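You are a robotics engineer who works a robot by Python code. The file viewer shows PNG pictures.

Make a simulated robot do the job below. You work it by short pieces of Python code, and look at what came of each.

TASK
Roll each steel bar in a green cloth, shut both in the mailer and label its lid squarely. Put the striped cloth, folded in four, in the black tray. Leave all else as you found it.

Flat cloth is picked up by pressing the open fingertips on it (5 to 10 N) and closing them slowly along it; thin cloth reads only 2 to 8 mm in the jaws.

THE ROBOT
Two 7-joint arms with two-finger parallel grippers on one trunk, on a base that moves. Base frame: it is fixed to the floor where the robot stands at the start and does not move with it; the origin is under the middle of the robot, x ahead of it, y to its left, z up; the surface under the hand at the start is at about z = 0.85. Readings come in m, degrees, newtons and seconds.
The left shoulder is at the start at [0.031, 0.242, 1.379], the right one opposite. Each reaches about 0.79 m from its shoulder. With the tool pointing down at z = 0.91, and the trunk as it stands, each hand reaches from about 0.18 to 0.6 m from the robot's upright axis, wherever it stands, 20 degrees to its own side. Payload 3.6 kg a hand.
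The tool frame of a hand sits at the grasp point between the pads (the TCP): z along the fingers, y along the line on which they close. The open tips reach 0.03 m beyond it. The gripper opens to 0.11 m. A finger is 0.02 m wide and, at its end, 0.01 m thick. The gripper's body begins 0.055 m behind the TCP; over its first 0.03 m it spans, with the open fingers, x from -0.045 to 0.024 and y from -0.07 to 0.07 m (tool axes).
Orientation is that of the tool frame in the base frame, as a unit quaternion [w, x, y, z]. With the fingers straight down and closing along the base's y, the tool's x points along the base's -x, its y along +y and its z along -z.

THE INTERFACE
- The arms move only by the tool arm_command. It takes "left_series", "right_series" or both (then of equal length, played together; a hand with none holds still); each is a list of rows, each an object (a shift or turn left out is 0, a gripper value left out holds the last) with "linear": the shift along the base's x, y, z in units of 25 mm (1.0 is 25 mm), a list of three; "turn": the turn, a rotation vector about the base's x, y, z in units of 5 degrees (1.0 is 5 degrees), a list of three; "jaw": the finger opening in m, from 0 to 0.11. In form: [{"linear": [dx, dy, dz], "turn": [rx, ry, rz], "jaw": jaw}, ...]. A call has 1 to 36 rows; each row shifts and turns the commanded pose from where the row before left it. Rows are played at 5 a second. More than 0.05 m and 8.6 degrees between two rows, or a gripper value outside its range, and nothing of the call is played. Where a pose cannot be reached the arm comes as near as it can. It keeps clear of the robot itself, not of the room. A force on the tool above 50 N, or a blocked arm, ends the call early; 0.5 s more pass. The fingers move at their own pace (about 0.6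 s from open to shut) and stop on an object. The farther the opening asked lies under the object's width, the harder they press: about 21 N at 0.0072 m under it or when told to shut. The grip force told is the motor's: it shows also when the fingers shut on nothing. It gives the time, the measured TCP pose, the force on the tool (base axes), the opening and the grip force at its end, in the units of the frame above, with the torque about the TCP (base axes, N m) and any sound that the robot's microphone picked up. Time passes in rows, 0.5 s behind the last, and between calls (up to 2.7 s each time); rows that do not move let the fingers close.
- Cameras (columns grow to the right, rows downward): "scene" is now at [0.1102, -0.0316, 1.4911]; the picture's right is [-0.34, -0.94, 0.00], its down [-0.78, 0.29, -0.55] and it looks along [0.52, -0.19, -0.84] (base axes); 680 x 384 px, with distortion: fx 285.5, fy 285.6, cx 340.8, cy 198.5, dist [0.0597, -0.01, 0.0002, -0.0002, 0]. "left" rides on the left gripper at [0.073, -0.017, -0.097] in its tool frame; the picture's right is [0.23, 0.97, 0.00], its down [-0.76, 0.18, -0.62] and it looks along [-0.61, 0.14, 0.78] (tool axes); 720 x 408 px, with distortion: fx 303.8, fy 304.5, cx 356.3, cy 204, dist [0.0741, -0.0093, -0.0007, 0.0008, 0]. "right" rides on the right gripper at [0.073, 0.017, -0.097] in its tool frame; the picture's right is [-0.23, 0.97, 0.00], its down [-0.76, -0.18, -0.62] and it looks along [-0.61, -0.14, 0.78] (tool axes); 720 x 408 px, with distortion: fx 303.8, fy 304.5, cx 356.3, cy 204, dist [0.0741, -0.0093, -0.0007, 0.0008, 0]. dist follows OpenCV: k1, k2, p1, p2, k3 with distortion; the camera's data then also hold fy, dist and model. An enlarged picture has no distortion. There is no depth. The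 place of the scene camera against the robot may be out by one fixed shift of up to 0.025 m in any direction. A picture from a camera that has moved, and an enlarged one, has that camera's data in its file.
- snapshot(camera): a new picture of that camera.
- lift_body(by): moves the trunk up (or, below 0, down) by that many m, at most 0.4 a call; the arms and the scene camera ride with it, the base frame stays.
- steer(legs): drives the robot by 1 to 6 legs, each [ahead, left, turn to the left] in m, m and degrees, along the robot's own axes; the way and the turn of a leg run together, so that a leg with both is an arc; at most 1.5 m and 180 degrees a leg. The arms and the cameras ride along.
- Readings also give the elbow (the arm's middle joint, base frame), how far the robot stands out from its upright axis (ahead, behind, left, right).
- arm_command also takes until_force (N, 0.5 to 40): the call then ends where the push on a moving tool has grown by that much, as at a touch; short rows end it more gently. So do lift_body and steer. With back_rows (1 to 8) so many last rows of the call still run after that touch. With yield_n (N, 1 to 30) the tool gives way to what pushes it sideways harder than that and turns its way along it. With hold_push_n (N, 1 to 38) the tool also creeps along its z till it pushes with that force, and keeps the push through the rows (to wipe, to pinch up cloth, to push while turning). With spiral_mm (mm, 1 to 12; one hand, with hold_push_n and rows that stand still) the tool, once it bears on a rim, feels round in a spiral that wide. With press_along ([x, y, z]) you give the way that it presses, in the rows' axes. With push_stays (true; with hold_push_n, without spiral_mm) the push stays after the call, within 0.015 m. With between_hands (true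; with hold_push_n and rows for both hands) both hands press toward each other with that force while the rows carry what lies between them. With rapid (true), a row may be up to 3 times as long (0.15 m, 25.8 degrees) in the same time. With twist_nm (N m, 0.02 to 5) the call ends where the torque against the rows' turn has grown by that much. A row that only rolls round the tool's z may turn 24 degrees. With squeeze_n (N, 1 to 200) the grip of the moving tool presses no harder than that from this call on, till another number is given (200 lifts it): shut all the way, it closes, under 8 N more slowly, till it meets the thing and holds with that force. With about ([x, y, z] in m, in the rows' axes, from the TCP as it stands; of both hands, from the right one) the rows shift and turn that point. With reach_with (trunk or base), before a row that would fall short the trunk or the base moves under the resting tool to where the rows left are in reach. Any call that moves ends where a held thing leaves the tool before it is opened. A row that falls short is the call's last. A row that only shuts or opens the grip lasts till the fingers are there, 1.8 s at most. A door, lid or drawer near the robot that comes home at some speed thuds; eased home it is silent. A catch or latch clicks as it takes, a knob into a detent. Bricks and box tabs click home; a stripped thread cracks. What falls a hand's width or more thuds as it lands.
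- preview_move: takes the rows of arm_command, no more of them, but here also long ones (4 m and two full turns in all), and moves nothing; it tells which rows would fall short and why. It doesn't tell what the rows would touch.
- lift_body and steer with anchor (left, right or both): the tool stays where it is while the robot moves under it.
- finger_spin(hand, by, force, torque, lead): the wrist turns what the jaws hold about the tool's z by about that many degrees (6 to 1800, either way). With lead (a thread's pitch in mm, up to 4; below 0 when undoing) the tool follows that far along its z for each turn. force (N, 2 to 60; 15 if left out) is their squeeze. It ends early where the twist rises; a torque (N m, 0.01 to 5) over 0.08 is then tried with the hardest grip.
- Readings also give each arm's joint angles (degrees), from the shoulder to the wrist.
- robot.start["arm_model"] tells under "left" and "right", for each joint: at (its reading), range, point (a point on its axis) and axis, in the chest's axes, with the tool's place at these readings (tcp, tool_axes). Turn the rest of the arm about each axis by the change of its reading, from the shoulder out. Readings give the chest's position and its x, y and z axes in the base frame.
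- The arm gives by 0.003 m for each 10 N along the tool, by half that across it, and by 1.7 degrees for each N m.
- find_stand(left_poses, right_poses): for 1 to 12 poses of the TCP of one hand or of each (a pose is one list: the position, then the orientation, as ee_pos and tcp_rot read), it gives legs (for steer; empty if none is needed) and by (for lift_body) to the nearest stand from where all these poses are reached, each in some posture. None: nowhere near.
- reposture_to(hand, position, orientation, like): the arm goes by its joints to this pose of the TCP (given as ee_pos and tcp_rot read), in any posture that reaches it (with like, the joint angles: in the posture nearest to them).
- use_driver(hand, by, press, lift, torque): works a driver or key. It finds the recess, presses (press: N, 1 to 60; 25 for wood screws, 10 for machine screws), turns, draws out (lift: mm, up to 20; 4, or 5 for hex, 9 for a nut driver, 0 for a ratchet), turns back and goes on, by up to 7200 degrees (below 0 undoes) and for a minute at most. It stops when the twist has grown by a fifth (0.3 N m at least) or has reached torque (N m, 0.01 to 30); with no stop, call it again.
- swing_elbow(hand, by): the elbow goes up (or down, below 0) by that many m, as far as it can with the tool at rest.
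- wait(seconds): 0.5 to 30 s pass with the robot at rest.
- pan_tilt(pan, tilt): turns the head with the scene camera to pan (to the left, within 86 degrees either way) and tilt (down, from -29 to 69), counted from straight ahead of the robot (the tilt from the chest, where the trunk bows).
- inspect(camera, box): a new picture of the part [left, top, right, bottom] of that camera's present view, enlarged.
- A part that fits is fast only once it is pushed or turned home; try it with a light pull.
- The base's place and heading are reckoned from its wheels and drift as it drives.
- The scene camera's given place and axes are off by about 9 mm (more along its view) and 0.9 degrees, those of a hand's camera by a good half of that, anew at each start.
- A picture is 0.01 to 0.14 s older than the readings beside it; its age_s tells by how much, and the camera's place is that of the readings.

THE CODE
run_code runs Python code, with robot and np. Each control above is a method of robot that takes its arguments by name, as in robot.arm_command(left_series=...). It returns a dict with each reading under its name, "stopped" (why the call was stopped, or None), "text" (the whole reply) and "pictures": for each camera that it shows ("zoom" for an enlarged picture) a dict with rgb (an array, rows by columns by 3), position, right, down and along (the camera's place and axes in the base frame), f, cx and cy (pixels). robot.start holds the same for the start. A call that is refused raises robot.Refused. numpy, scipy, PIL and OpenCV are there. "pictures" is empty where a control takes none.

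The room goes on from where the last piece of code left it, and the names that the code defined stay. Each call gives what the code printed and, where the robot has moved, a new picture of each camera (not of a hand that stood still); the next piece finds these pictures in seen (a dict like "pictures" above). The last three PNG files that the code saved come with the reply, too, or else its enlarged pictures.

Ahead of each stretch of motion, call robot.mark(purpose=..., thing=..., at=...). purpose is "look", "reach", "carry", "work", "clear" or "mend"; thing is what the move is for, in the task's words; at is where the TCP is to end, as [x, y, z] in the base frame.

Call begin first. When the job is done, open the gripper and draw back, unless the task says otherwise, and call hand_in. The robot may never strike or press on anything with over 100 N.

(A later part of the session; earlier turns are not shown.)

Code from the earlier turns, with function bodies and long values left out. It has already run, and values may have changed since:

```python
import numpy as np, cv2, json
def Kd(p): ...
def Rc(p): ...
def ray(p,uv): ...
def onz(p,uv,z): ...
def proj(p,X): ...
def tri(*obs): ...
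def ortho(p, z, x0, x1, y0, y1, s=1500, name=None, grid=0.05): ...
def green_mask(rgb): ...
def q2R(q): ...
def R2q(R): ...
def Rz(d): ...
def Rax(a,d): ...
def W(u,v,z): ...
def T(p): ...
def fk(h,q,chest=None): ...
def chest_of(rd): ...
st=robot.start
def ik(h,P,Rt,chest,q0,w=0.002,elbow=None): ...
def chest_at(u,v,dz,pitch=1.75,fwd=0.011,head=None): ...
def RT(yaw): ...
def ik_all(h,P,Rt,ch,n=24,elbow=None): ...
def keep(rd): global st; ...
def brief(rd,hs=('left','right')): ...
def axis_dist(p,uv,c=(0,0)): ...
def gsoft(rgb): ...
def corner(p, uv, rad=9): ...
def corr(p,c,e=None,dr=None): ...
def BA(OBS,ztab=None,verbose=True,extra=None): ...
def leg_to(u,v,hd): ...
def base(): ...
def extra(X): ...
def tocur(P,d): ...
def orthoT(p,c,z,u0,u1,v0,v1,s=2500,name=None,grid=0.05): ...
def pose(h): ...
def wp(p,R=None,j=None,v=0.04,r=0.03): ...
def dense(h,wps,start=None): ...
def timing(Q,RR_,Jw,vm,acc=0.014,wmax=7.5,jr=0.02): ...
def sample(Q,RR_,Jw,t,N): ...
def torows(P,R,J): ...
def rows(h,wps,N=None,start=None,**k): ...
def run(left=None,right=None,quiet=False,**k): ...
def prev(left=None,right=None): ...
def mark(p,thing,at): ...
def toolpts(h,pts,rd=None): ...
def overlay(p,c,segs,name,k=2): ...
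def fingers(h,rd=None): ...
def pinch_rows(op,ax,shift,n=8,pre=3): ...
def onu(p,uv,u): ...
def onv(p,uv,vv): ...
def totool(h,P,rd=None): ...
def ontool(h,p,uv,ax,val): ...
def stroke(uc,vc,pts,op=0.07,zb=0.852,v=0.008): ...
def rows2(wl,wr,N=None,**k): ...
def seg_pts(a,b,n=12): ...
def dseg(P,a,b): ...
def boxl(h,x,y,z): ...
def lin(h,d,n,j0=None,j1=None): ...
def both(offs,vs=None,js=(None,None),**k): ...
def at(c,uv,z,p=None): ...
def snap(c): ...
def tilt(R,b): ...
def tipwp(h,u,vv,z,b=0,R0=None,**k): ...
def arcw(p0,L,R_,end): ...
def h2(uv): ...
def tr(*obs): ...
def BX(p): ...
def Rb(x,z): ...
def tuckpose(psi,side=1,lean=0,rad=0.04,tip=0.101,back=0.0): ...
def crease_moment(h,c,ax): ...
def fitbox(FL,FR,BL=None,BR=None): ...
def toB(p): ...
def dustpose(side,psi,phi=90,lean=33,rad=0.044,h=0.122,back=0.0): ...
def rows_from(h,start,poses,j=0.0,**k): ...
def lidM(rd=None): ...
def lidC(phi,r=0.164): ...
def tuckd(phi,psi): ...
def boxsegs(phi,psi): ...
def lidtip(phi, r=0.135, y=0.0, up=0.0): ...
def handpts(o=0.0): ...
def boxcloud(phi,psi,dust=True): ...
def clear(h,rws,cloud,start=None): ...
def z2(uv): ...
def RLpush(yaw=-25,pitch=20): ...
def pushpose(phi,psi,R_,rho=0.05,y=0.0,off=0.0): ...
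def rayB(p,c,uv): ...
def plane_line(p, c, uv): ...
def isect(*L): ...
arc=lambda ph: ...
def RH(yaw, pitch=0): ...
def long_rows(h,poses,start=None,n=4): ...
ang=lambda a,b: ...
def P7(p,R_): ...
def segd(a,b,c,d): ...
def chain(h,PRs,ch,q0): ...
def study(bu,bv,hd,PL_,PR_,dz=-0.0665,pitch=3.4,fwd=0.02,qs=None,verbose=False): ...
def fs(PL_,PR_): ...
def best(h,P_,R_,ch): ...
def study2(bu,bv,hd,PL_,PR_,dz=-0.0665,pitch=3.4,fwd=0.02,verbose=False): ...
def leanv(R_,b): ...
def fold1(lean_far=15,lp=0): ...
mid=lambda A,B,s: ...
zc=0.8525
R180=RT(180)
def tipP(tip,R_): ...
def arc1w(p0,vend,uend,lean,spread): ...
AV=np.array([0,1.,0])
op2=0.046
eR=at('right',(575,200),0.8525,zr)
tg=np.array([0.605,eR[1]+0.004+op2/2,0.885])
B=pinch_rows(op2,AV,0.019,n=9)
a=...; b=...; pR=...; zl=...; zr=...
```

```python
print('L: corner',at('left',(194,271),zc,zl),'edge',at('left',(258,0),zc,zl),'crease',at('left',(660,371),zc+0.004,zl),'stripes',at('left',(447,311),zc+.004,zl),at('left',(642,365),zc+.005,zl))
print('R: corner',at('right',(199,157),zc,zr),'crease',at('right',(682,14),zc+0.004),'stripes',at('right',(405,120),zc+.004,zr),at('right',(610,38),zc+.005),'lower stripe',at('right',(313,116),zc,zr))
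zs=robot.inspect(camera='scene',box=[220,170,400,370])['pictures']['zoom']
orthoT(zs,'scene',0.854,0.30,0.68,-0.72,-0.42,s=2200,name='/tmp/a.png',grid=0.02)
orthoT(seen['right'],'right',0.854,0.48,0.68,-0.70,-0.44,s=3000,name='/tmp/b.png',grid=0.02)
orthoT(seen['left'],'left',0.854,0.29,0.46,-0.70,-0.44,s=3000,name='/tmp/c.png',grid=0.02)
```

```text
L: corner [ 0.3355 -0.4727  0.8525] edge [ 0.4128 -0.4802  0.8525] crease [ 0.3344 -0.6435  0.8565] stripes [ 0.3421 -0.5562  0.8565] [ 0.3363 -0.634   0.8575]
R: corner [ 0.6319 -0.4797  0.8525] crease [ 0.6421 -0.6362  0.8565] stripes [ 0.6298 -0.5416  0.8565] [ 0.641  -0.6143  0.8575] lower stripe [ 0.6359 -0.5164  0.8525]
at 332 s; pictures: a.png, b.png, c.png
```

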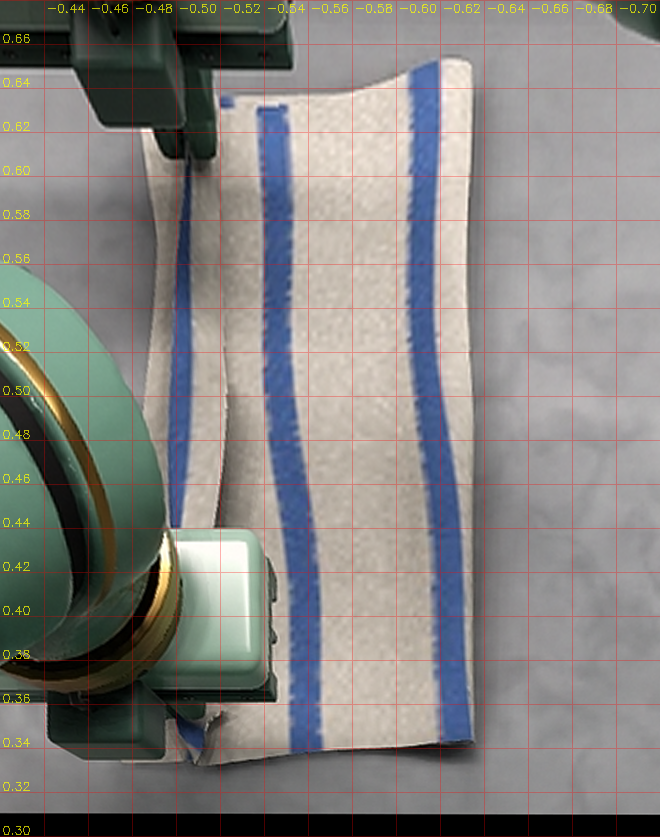

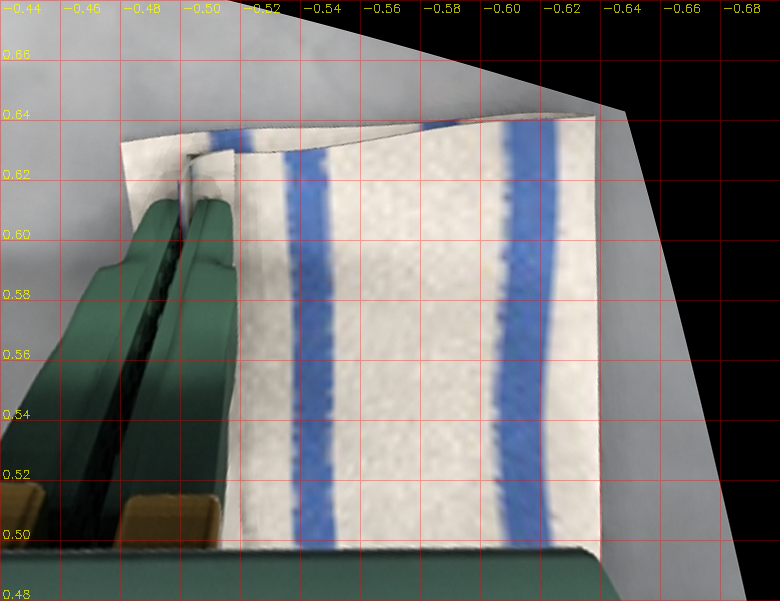

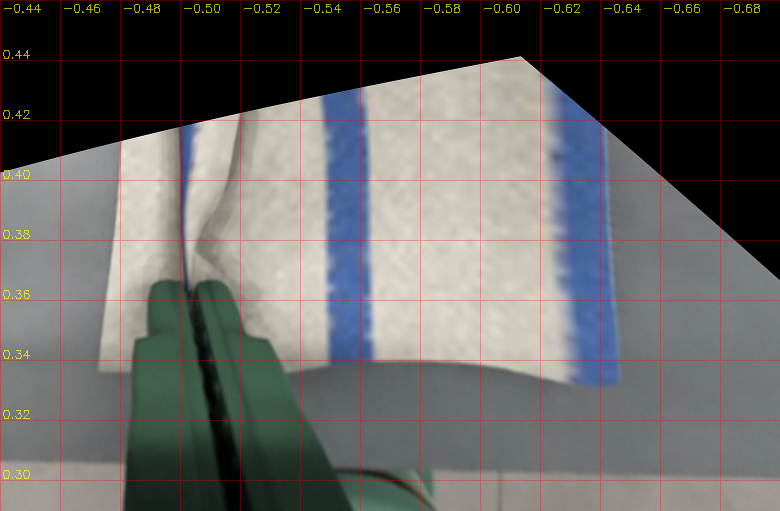

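```python
pL,RLn=pose('left');pR,RRn=pose('right')
def relay(p,R_,dv,du=0):
    return [wp(p+[0,-0.012+0.3*dv,0.05],R_,0.0,v=0.02,r=0.03),wp(p+[du,-0.045+dv,0.085],R_,0.0,v=0.02,r=0.012),wp(p+[du,-0.008+dv,0.032],R_,0.0,v=0.018,r=0.02),wp(p+[du,dv,-0.002],R_,0.0,v=0.01)]
a,b=rows2(relay(pL,RLn,-0.010,-0.001),relay(pR,RRn,-0.030,0.004));t=prev(a,b)
if 'every row' in t:
    mark('mend','striped cloth (even up the first fold)',pL+[0,-0.01,0])
    rd=run(a,b)
    pl=snap('left');pr=snap('right');zs=robot.inspect(camera='scene',box=[220,170,400,370])['pictures']['zoom']
    orthoT(zs,'scene',0.854,0.30,0.68,-0.72,-0.42,s=2200,name='/tmp/a.png',grid=0.02)
    orthoT(pr,'right',0.854,0.48,0.68,-0.70,-0.44,s=3000,name='/tmp/b.png',grid=0.02)
    orthoT(pl,'left',0.854,0.29,0.46,-0.70,-0.44,s=3000,name='/tmp/c.png',grid=0.02)
```

```text
preview 13 rows: every row is in reach
t 334.9 stopped None
left T [ 0.3594 -0.514   0.8929] F [6.2 0.1 0. ] open 0.0018 grip 20.4 q [84.7, 31.4, -111.7, 133.9, 90.0, -93.0, -44.6] el [ 0.418 -0.242  1.155]
right T [ 0.6072 -0.5378  0.893 ] F [-5.9  1.2  0.3] open 0.0023 grip 20.8 q [77.3, -9.0, -88.6, 55.5, 91.4, -94.1, -84.8] el [ 0.433 -0.787  1.128]
  | left joints allow a turn about the tool's z of: [120.0, -210.0]
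  | right joints allow a turn about the tool's z of: [260.0, -80.0]
at 335 s; pictures: scene, right, left, a.png, b.png, c.png
```

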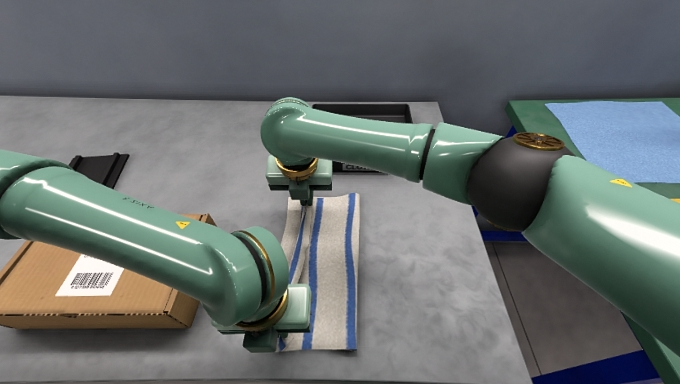

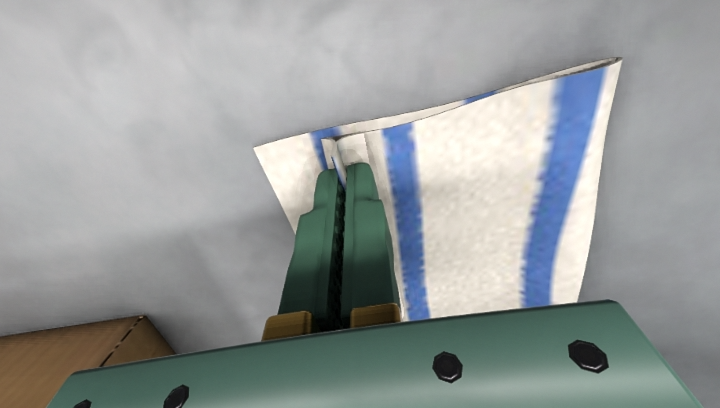

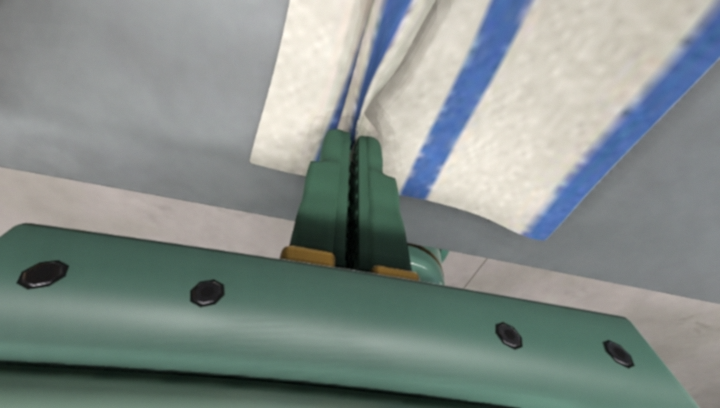

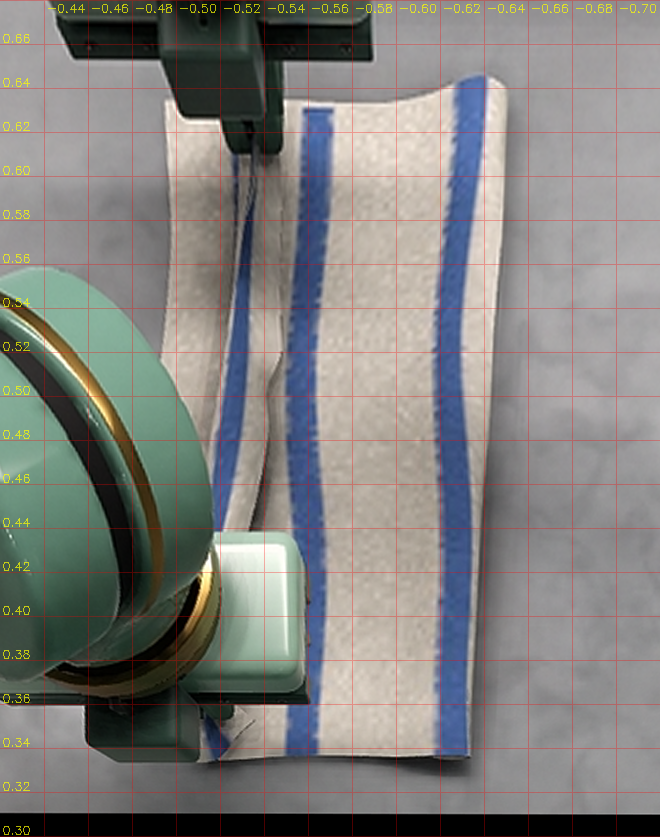

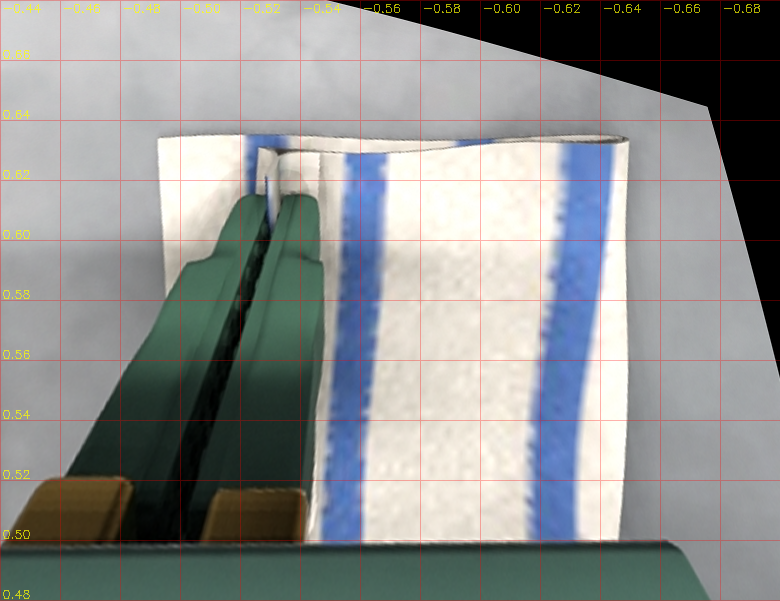

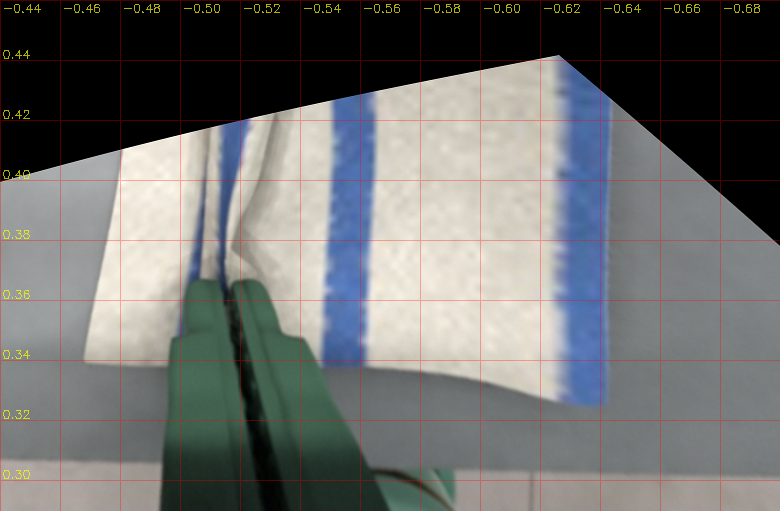

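```python
pL,RLn=pose('left');pR,RRn=pose('right')
mark('clear','striped cloth',pL+[0,0.01,0.05])
a=lin('left',[0.001,0,0],1,0,0)+lin('left',[0,0.003,0.002],3,0.003,0.024)+lin('left',[0,0.004,0.04],4,0.024,0.03)
b=lin('right',[-0.001,0,0],1,0,0)+lin('right',[0,0.003,0.002],3,0.003,0.024)+lin('right',[0,0.0,0.04],4,0.024,0.03)
rd=run(a,b)
pl=snap('left');pr=snap('right');zs=robot.inspect(camera='scene',box=[220,170,400,370])['pictures']['zoom']
orthoT(zs,'scene',0.854,0.30,0.68,-0.72,-0.42,s=2200,name='/tmp/a.png',grid=0.02)
orthoT(pr,'right',0.854,0.46,0.68,-0.70,-0.42,s=3000,name='/tmp/b.png',grid=0.02)
orthoT(pl,'left',0.854,0.29,0.46,-0.70,-0.42,s=3000,name='/tmp/c.png',grid=0.02)
```

```text
t 337.5 stopped None
left T [ 0.3581 -0.5067  0.9338] F [-0.9 -0.1 -0.6] open 0.0304 grip 0.1 q [91.5, 33.1, -109.7, 138.3, 98.6, -94.2, -43.8] el [ 0.421 -0.231  1.191]
right T [ 0.6065 -0.5345  0.9339] F [ 1.8  0.1 -0.7] open 0.0298 grip 0.1 q [81.1, -8.2, -86.7, 59.5, 95.5, -99.6, -80.6] el [ 0.438 -0.791  1.147]
  | left joints allow a turn about the tool's z of: [130.0, -210.0]
  | right joints allow a turn about the tool's z of: [270.0, -90.0]
at 338 s; pictures: scene, right, left, a.png, b.png, c.png
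```

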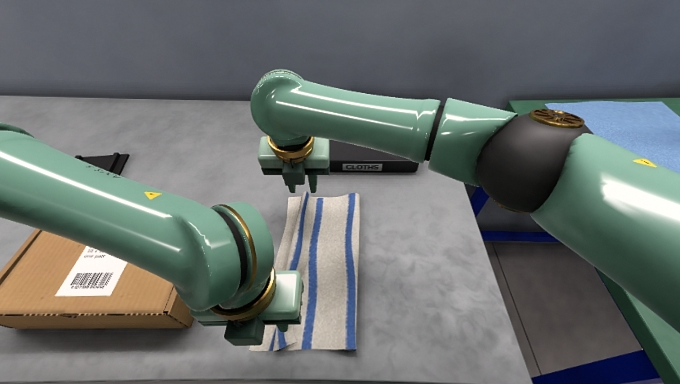

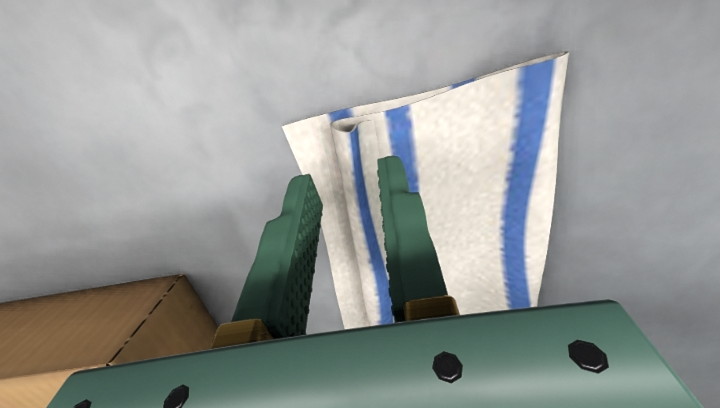

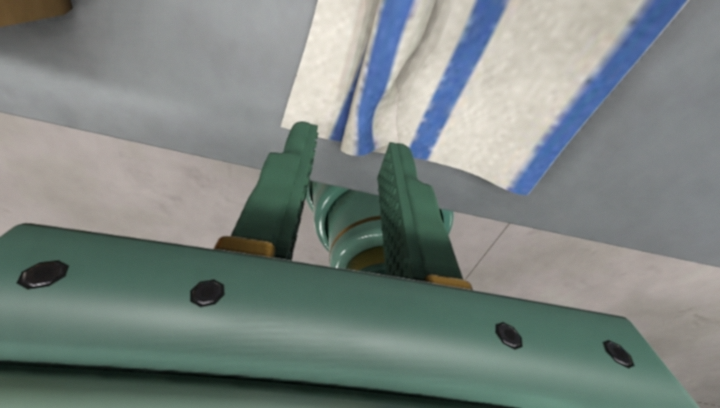

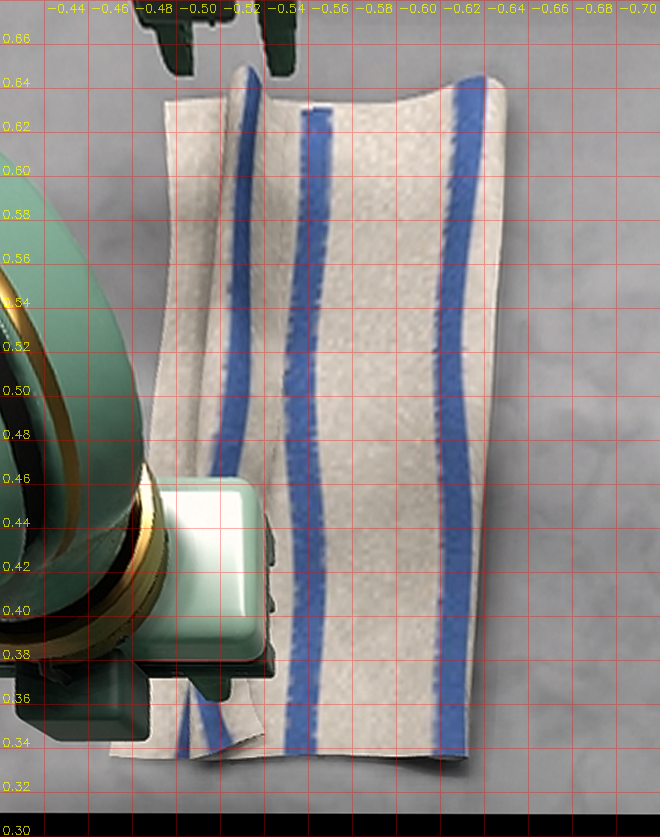

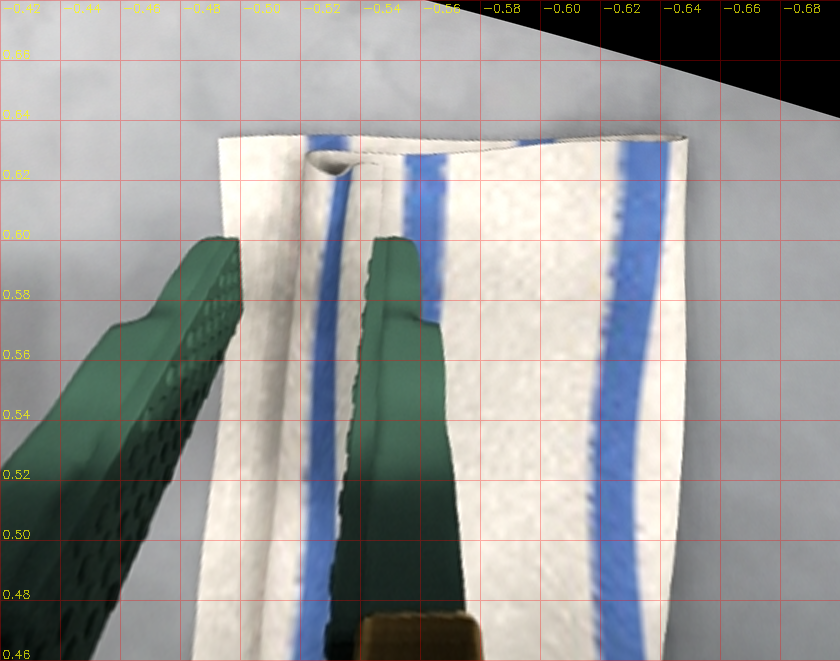

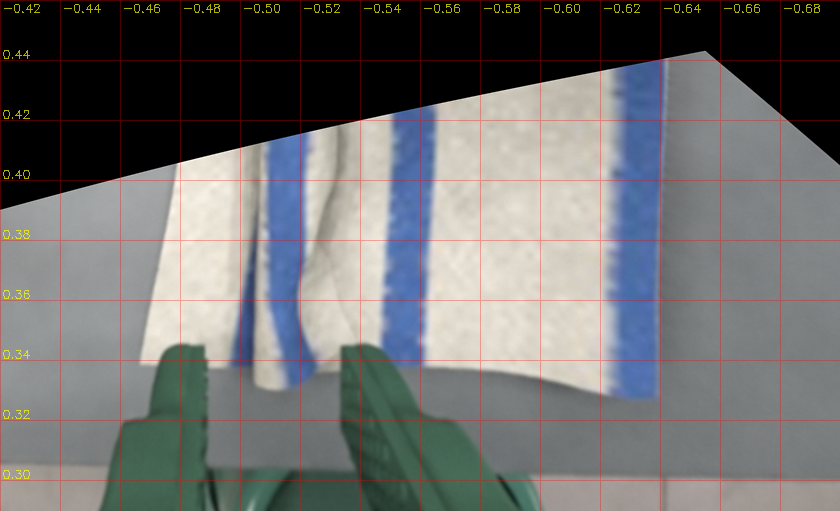

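```python
z1=robot.inspect(camera='right',box=[280,90,420,180])['pictures']['zoom']
z2_=robot.inspect(camera='left',box=[300,0,500,170])['pictures']['zoom']
z3=robot.inspect(camera='scene',box=[255,315,325,365])['pictures']['zoom']
```

```text
at 338 s; pictures: 522_zoom.png, 523_zoom.png, 524_zoom.png
```

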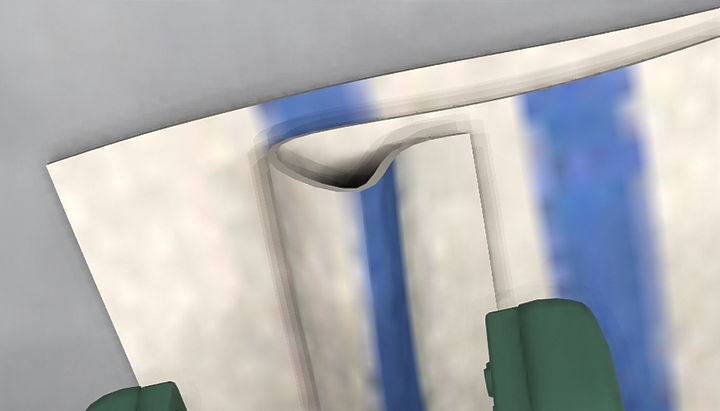

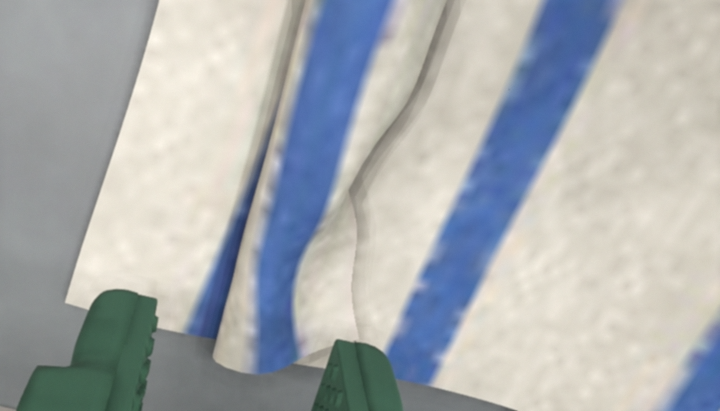

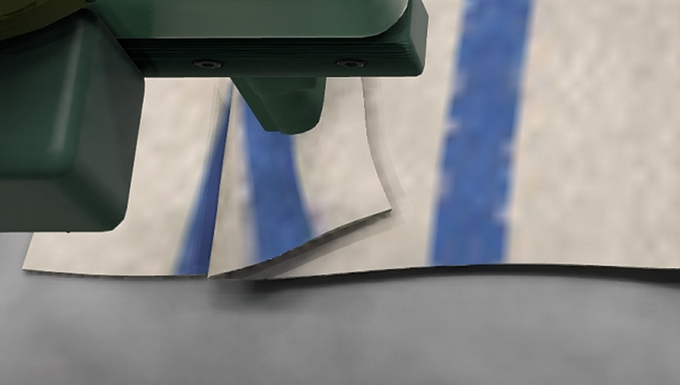

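```python
pL,RLn=pose('left');pR,RRn=pose('right');zt=0.8578
RF=lambda lr: leanv(tilt(R180,10),-lr)
wl=[wp([0.366,-0.548,0.915],R180,0.0,v=0.02,r=0.012),wp(tipP([0.368,-0.552,zt],R180),R180,0.0,v=0.012,r=0.005),wp(tipP([0.368,-0.505,zt],R180),R180,0.0,v=0.011)]
wr=[wp([0.596,-0.565,0.915],RF(3),0.0,v=0.02,r=0.012),wp(tipP([0.598,-0.566,zt+0.001],RF(5)),RF(5),0.0,v=0.012,r=0.005),wp(tipP([0.598,-0.519,zt+0.001],RF(8)),RF(8),0.0,v=0.011)]
wl2=[wp(tipP([0.368,-0.455,zt],R180),R180,0.0,v=0.011)];wr2=[wp(tipP([0.598,-0.465,zt+0.002],RF(12)),RF(12),0.0,v=0.011)]
prev(*rows2(wl+wl2,wr+wr2))
a,b=rows2(wl,wr);t=prev(a,b)
if 'every row' in t:
    mark('work','striped cloth (smooth the curled edge out)',wl2[0]['p'])
    rd=run(a,b)
    zr=robot.inspect(camera='right',box=[180,60,520,260])['pictures']['zoom']
    zl=robot.inspect(camera='left',box=[180,20,520,220])['pictures']['zoom']
    zs=robot.inspect(camera='scene',box=[220,170,400,370])['pictures']['zoom']
```

```text
preview 14 rows: every row is in reach
preview 10 rows: every row is in reach
t 340.2 stopped None
left T [ 0.3699 -0.5062  0.8888] F [ 0.1 -1.2  0. ] open 0.0002 grip 15.2 q [84.2, 33.8, -111.4, 132.6, 89.6, -91.7, -48.7] el [ 0.409 -0.23   1.158]
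right T [ 0.5939 -0.5227  0.8874] F [-0.1 -0.3 -0.1] open 0.0003 grip 16.8 q [74.1, -5.5, -86.0, 62.4, 86.6, -88.1, -84.3] el [ 0.429 -0.804  1.111]
  | left joints allow a turn about the tool's z of: [120.0, -220.0]
  | right joints allow a turn about the tool's z of: [260.0, -80.0]
at 340 s; pictures: scene, right, left, 528_zoom.png, 529_zoom.png, 530_zoom.png
```

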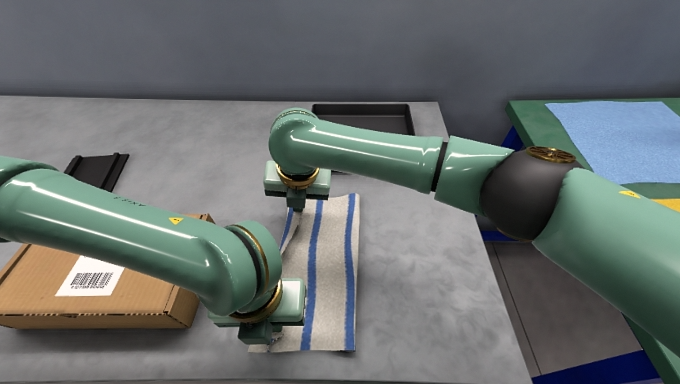

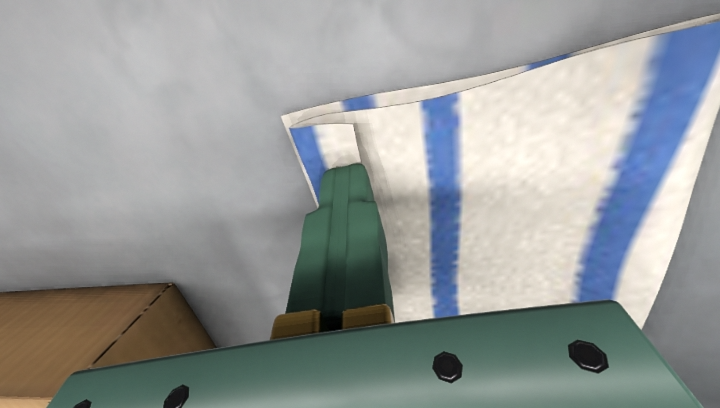

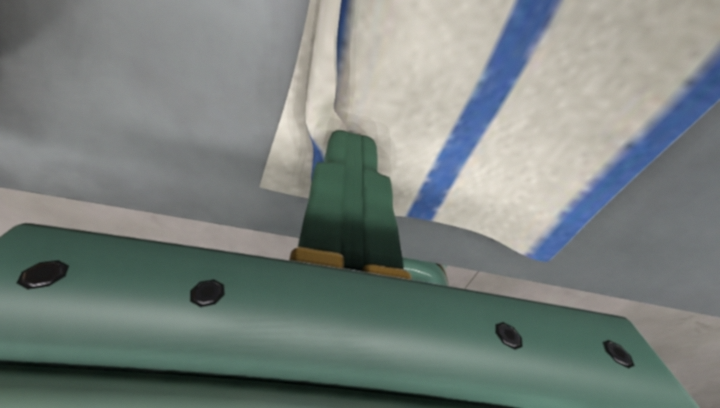

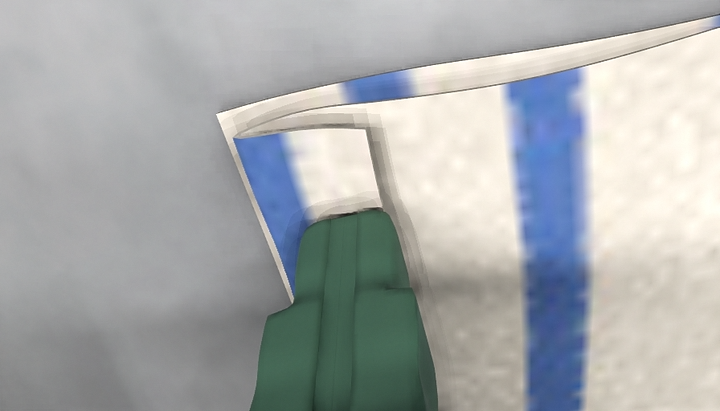

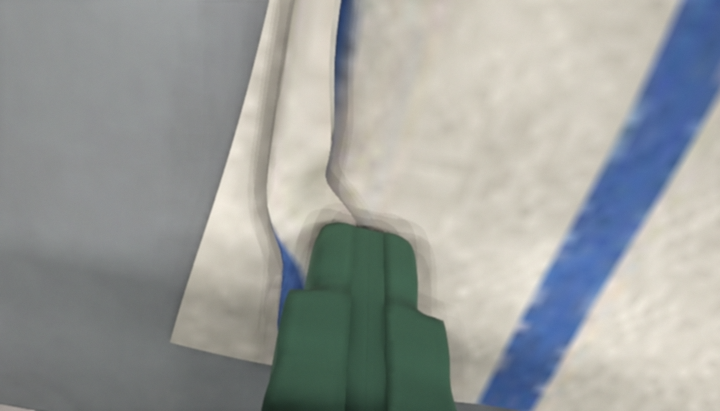

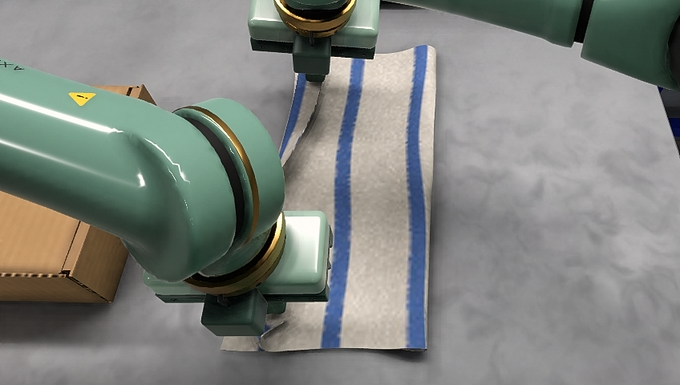

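```python
wl2=[wp(tipP([0.368,-0.455,zt-0.001],R180),R180,0.0,v=0.012,r=0.008),wp(tipP([0.368,-0.448,zt+0.04],R180),R180,0.01,v=0.02)]
wr2=[wp(tipP([0.598,-0.462,zt+0.001],RF(13)),RF(13),0.0,v=0.012,r=0.008),wp(tipP([0.598,-0.456,zt+0.04],RF(15)),RF(15),0.01,v=0.02)]
a,b=rows2(wl2,wr2);t=prev(a,b)
if 'every row' in t:
    rd=run(a,b)
    pl=snap('left');pr=snap('right');zs=robot.inspect(camera='scene',box=[220,170,400,370])['pictures']['zoom']
    orthoT(zs,'scene',0.854,0.30,0.68,-0.72,-0.42,s=2200,name='/tmp/a.png',grid=0.02)
    orthoT(pr,'right',0.854,0.46,0.68,-0.70,-0.42,s=3000,name='/tmp/b.png',grid=0.02)
    orthoT(pl,'left',0.854,0.29,0.46,-0.70,-0.42,s=3000,name='/tmp/c.png',grid=0.02)
```

```text
preview 8 rows: every row is in reach
t 342.6 stopped None
left T [ 0.3667 -0.4487  0.9271] F [-0.1 -0.3 -0.5] open 0.01 grip 0.0 q [90.9, 47.2, -111.5, 141.0, 94.7, -92.8, -55.2] el [ 0.374 -0.17   1.191]
right T [ 0.5921 -0.4645  0.9298] F [0.1 0.3 0.1] open 0.0102 grip 0.0 q [76.9, -12.4, -83.2, 56.4, 88.4, -84.1, -85.9] el [ 0.427 -0.767  1.126]
  | left joints allow a turn about the tool's z of: [110.0, -220.0]
  | right joints allow a turn about the tool's z of: [260.0, -80.0]
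at 343 s; pictures: scene, right, left, a.png, b.png, c.png
```

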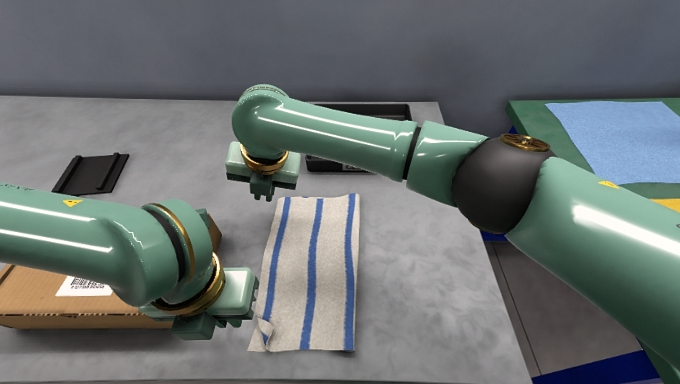

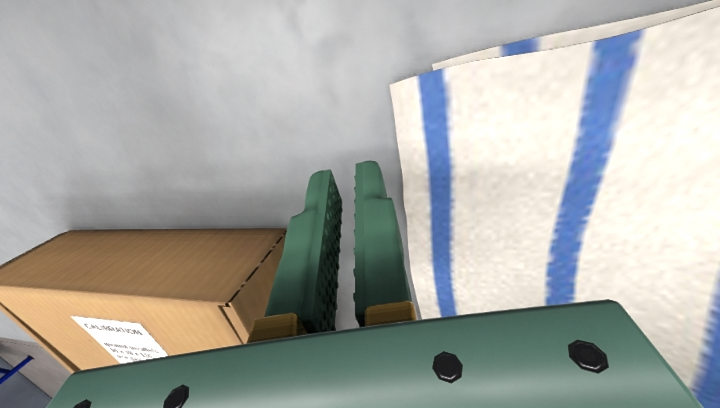

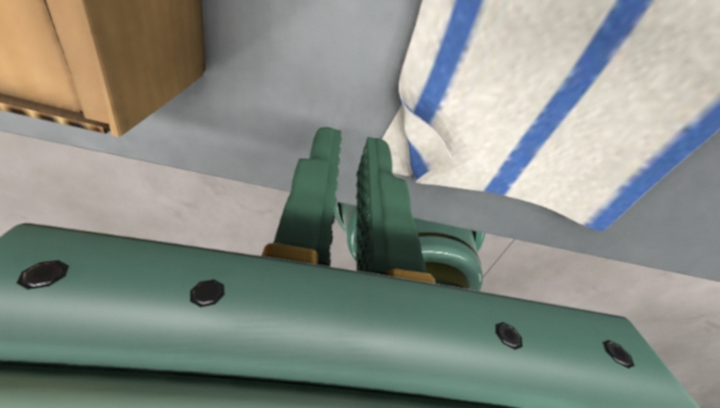

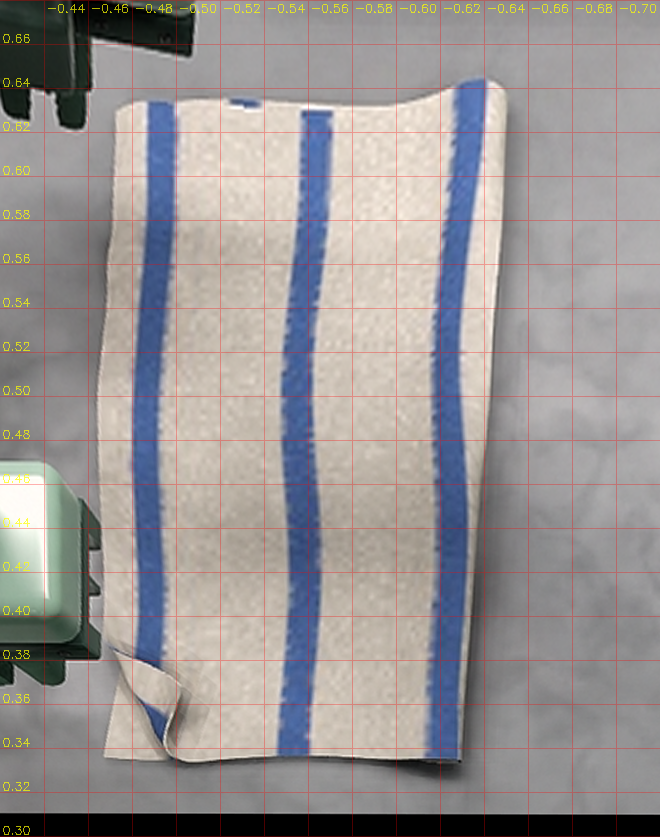

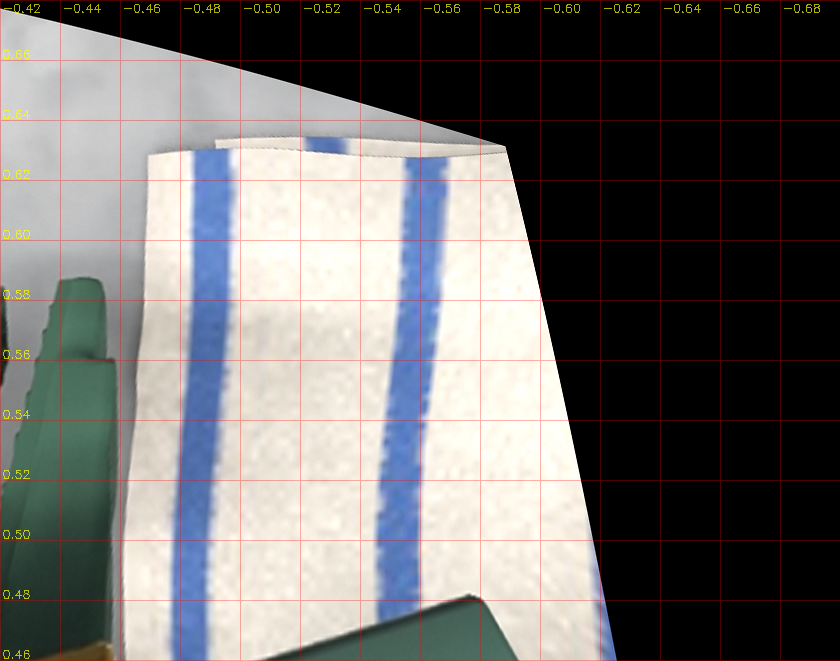

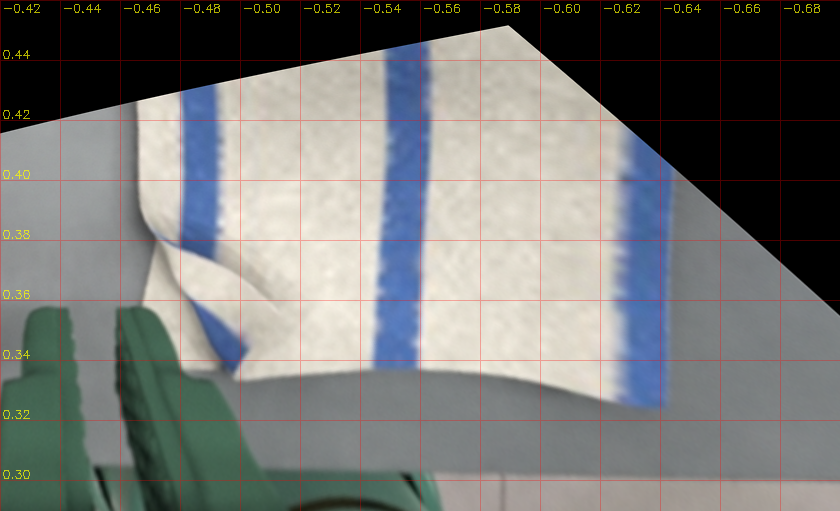

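```python
z2_=robot.inspect(camera='left',box=[350,70,500,200])['pictures']['zoom']
z3=robot.inspect(camera='scene',box=[235,305,305,360])['pictures']['zoom']
```

```text
at 343 s; pictures: 538_zoom.png, 539_zoom.png
```

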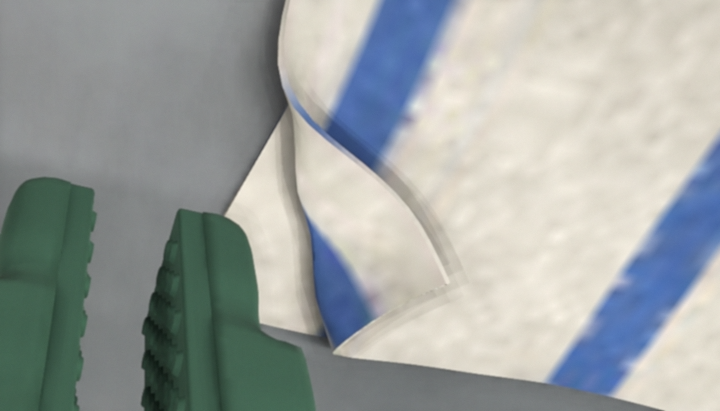

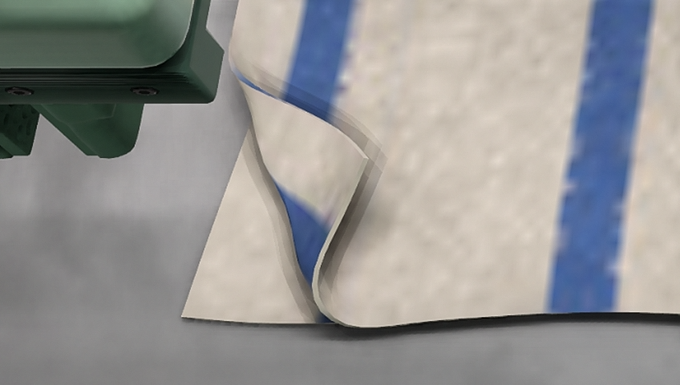

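```python
pL,RLn=pose('left');pR,RRn=pose('right');RL9=RT(-90);RR9=RT(90);op3=0.042
wl=[wp([0.372,-0.50,0.93],mid(RLn,RL9,0.6),0.003,v=0.03,r=0.02),wp([0.374,-0.536,0.915],RL9,0.0,v=0.02,r=0.012),wp([0.372,-0.535,0.8878],RL9,0.0,v=0.012,r=0.005),
    wp([0.334,-0.455,0.8868],RL9,0.0,v=0.013,r=0.008),wp([0.338,-0.452,0.92],RL9,0.01,v=0.02,r=0.015),wp([0.361,-0.492,0.92],RL9,op3,v=0.02)]
wr=[wp([0.56,-0.60,0.95],mid(RRn,RR9,0.45),0.02,r=0.04),wp([0.50,-0.66,0.945],mid(RRn,RR9,0.8),0.03,r=0.03),wp([0.45,-0.685,0.94],RR9,op3,r=0.03),
    wp([0.385,-0.665,0.93],RR9,op3,r=0.03),wp([0.368,-0.64,0.925],RR9,op3,r=0.015),wp([0.357,-0.613,0.92],RR9,op3,v=0.02)]
a,b=rows2(wl,wr);t=prev(a,b);print([c[0] for c in clear('left',a,boxcloud(0,90))])
if 'every row' in t:
    mark('work','striped cloth (smooth the corner, then to the near edge)',wl[-1]['p'])
    rd=run(a,b)
    pl=snap('left');pr=snap('right')
    orthoT(pr,'right',0.854,0.29,0.46,-0.70,-0.44,s=3000,name='/tmp/b.png',grid=0.02)
    orthoT(pl,'left',0.854,0.29,0.46,-0.70,-0.44,s=3000,name='/tmp/c.png',grid=0.02)
```

```text
preview 27 rows: left hand would fall short: row 24 (row 24: joint 4 at its end (1 is at the shoulder); short by 0.005 m and 0.0 degrees; another posture of the arm reaches the last pose; with reach_with the robot looks for a place from which the rows are in reach)
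[59, 61, 64, 67, 73, 79, 87, 92, 92, 92, 93, 97, 97, 94, 86, 78, 70, 62, 55, 49, 47, 46, 52, 69, 79, 80, 82]
at 343 s; pictures: scene
```

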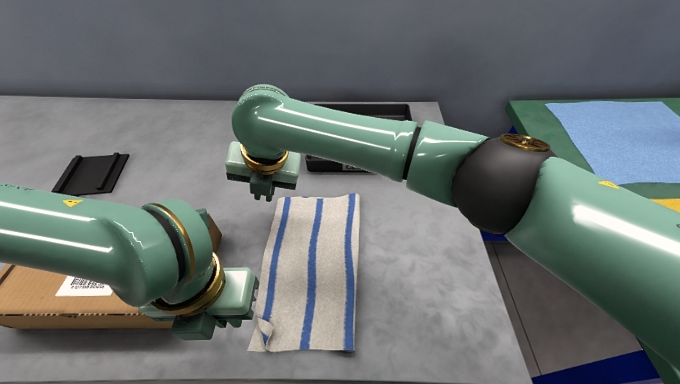

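```python
wl[3]=wp([0.337,-0.458,0.8868],RL9,0.0,v=0.013,r=0.006);wl[4]=wp([0.352,-0.455,0.912],RL9,0.01,v=0.02,r=0.012);wl[5]=wp([0.361,-0.492,0.915],RL9,op3,v=0.02)
wr[5]=wp([0.357,-0.613,0.915],RR9,op3,v=0.02)
a,b=rows2(wl,wr);t=prev(a,b)
if 'every row' in t:
    mark('work','striped cloth (smooth the corner, then to the near edge)',wl[-1]['p'])
    rd=run(a,b)
    pl=snap('left');pr=snap('right')
    orthoT(pr,'right',0.854,0.29,0.46,-0.70,-0.44,s=3000,name='/tmp/b.png',grid=0.02)
    orthoT(pl,'left',0.854,0.29,0.46,-0.70,-0.44,s=3000,name='/tmp/c.png',grid=0.02)
```

```text
preview 26 rows: every row is in reach
t 348.2 stopped None
left T [ 0.3599 -0.4905  0.9147] F [ 0.1  0.3 -0.9] open 0.0419 grip 0.1 q [91.9, 36.0, -115.1, 138.3, 91.8, -88.9, 42.3] el [ 0.413 -0.217  1.191]
right T [ 0.3573 -0.6114  0.9121] F [ 0.6  0.1 -0.2] open 0.0421 grip 0.1 q [84.4, 8.4, -105.0, 119.8, 101.3, -98.9, 54.8] el [ 0.448 -0.88   1.153]
  | left joints allow a turn about the tool's z of: [210.0, -130.0]
  | right joints allow a turn about the tool's z of: [50.0, -230.0]
at 348 s; pictures: scene, right, left, b.png, c.png
```

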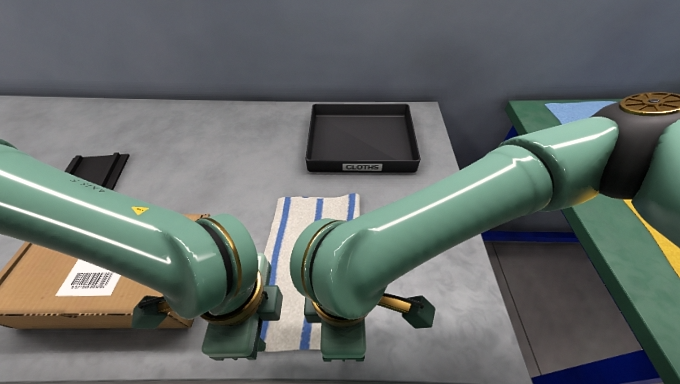

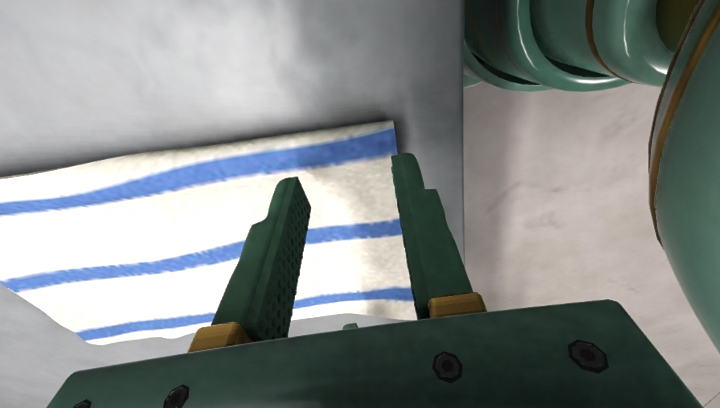

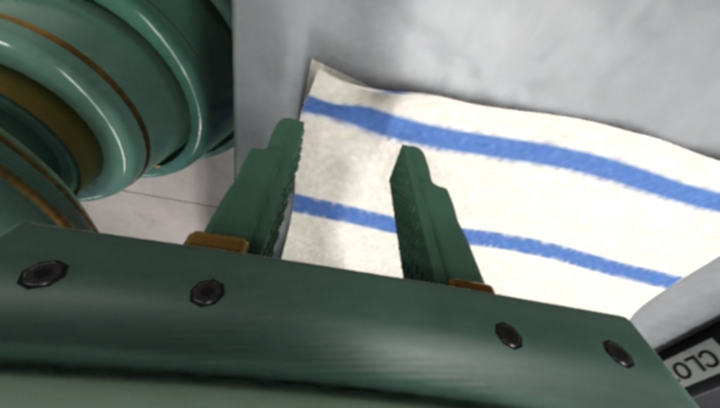

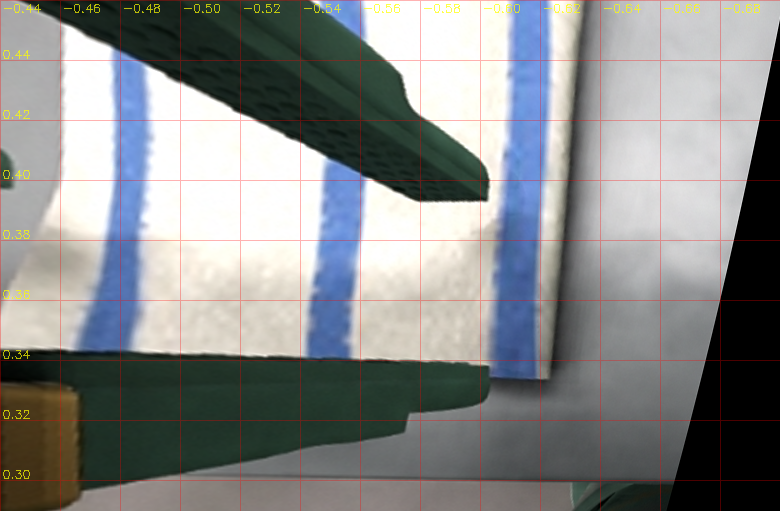

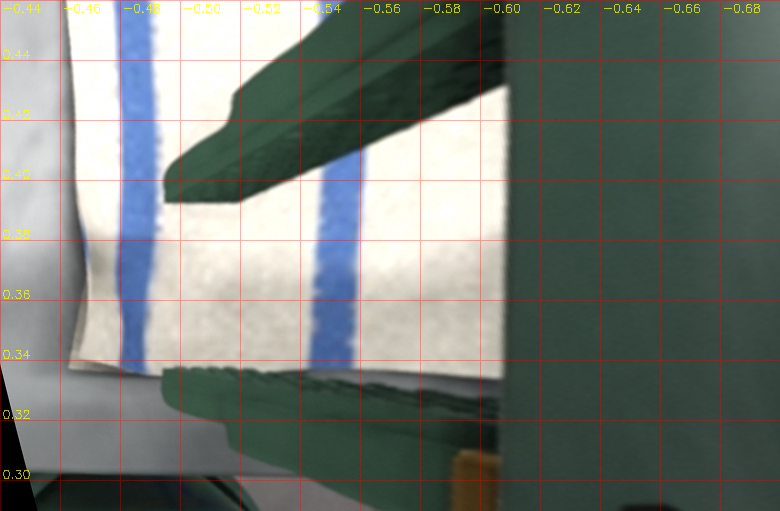

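```python
AU=np.array([1.,0,0])
pkL=np.array([0.3615,-0.4865,0.8865]);pkR=np.array([0.3595,-0.608,0.8875])
a,b=rows2([wp(pkL,RL9,op3,v=0.012)],[wp(pkR,RR9,op3,v=0.012)]);t=prev(a,b)
if 'every row' in t:
    mark('reach','striped cloth (near edge, both hands)',pkL)
    rd=run(a,b)
    pl=snap('left');pr=snap('right')
    zl=robot.inspect(camera='left',box=[230,40,490,230])['pictures']['zoom']
    zr=robot.inspect(camera='right',box=[230,70,490,260])['pictures']['zoom']
```

```text
preview 3 rows: every row is in reach
t 349.3 stopped None
left T [ 0.3616 -0.4864  0.8857] F [-0.4 -0.8  1. ] open 0.0419 grip 0.1 q [87.6, 35.8, -116.8, 135.0, 86.8, -87.7, 41.0] el [ 0.407 -0.219  1.173]
right T [ 0.3603 -0.6105  0.8884] F [ 0.2 -0.2 -0.4] open 0.0421 grip 0.1 q [80.0, 8.7, -105.6, 117.1, 96.8, -98.4, 52.4] el [ 0.441 -0.879  1.132]
  | left joints allow a turn about the tool's z of: [210.0, -130.0]
  | right joints allow a turn about the tool's z of: [120.0, -230.0]
at 349 s; pictures: scene, right, left, 551_zoom.png, 552_zoom.png
```

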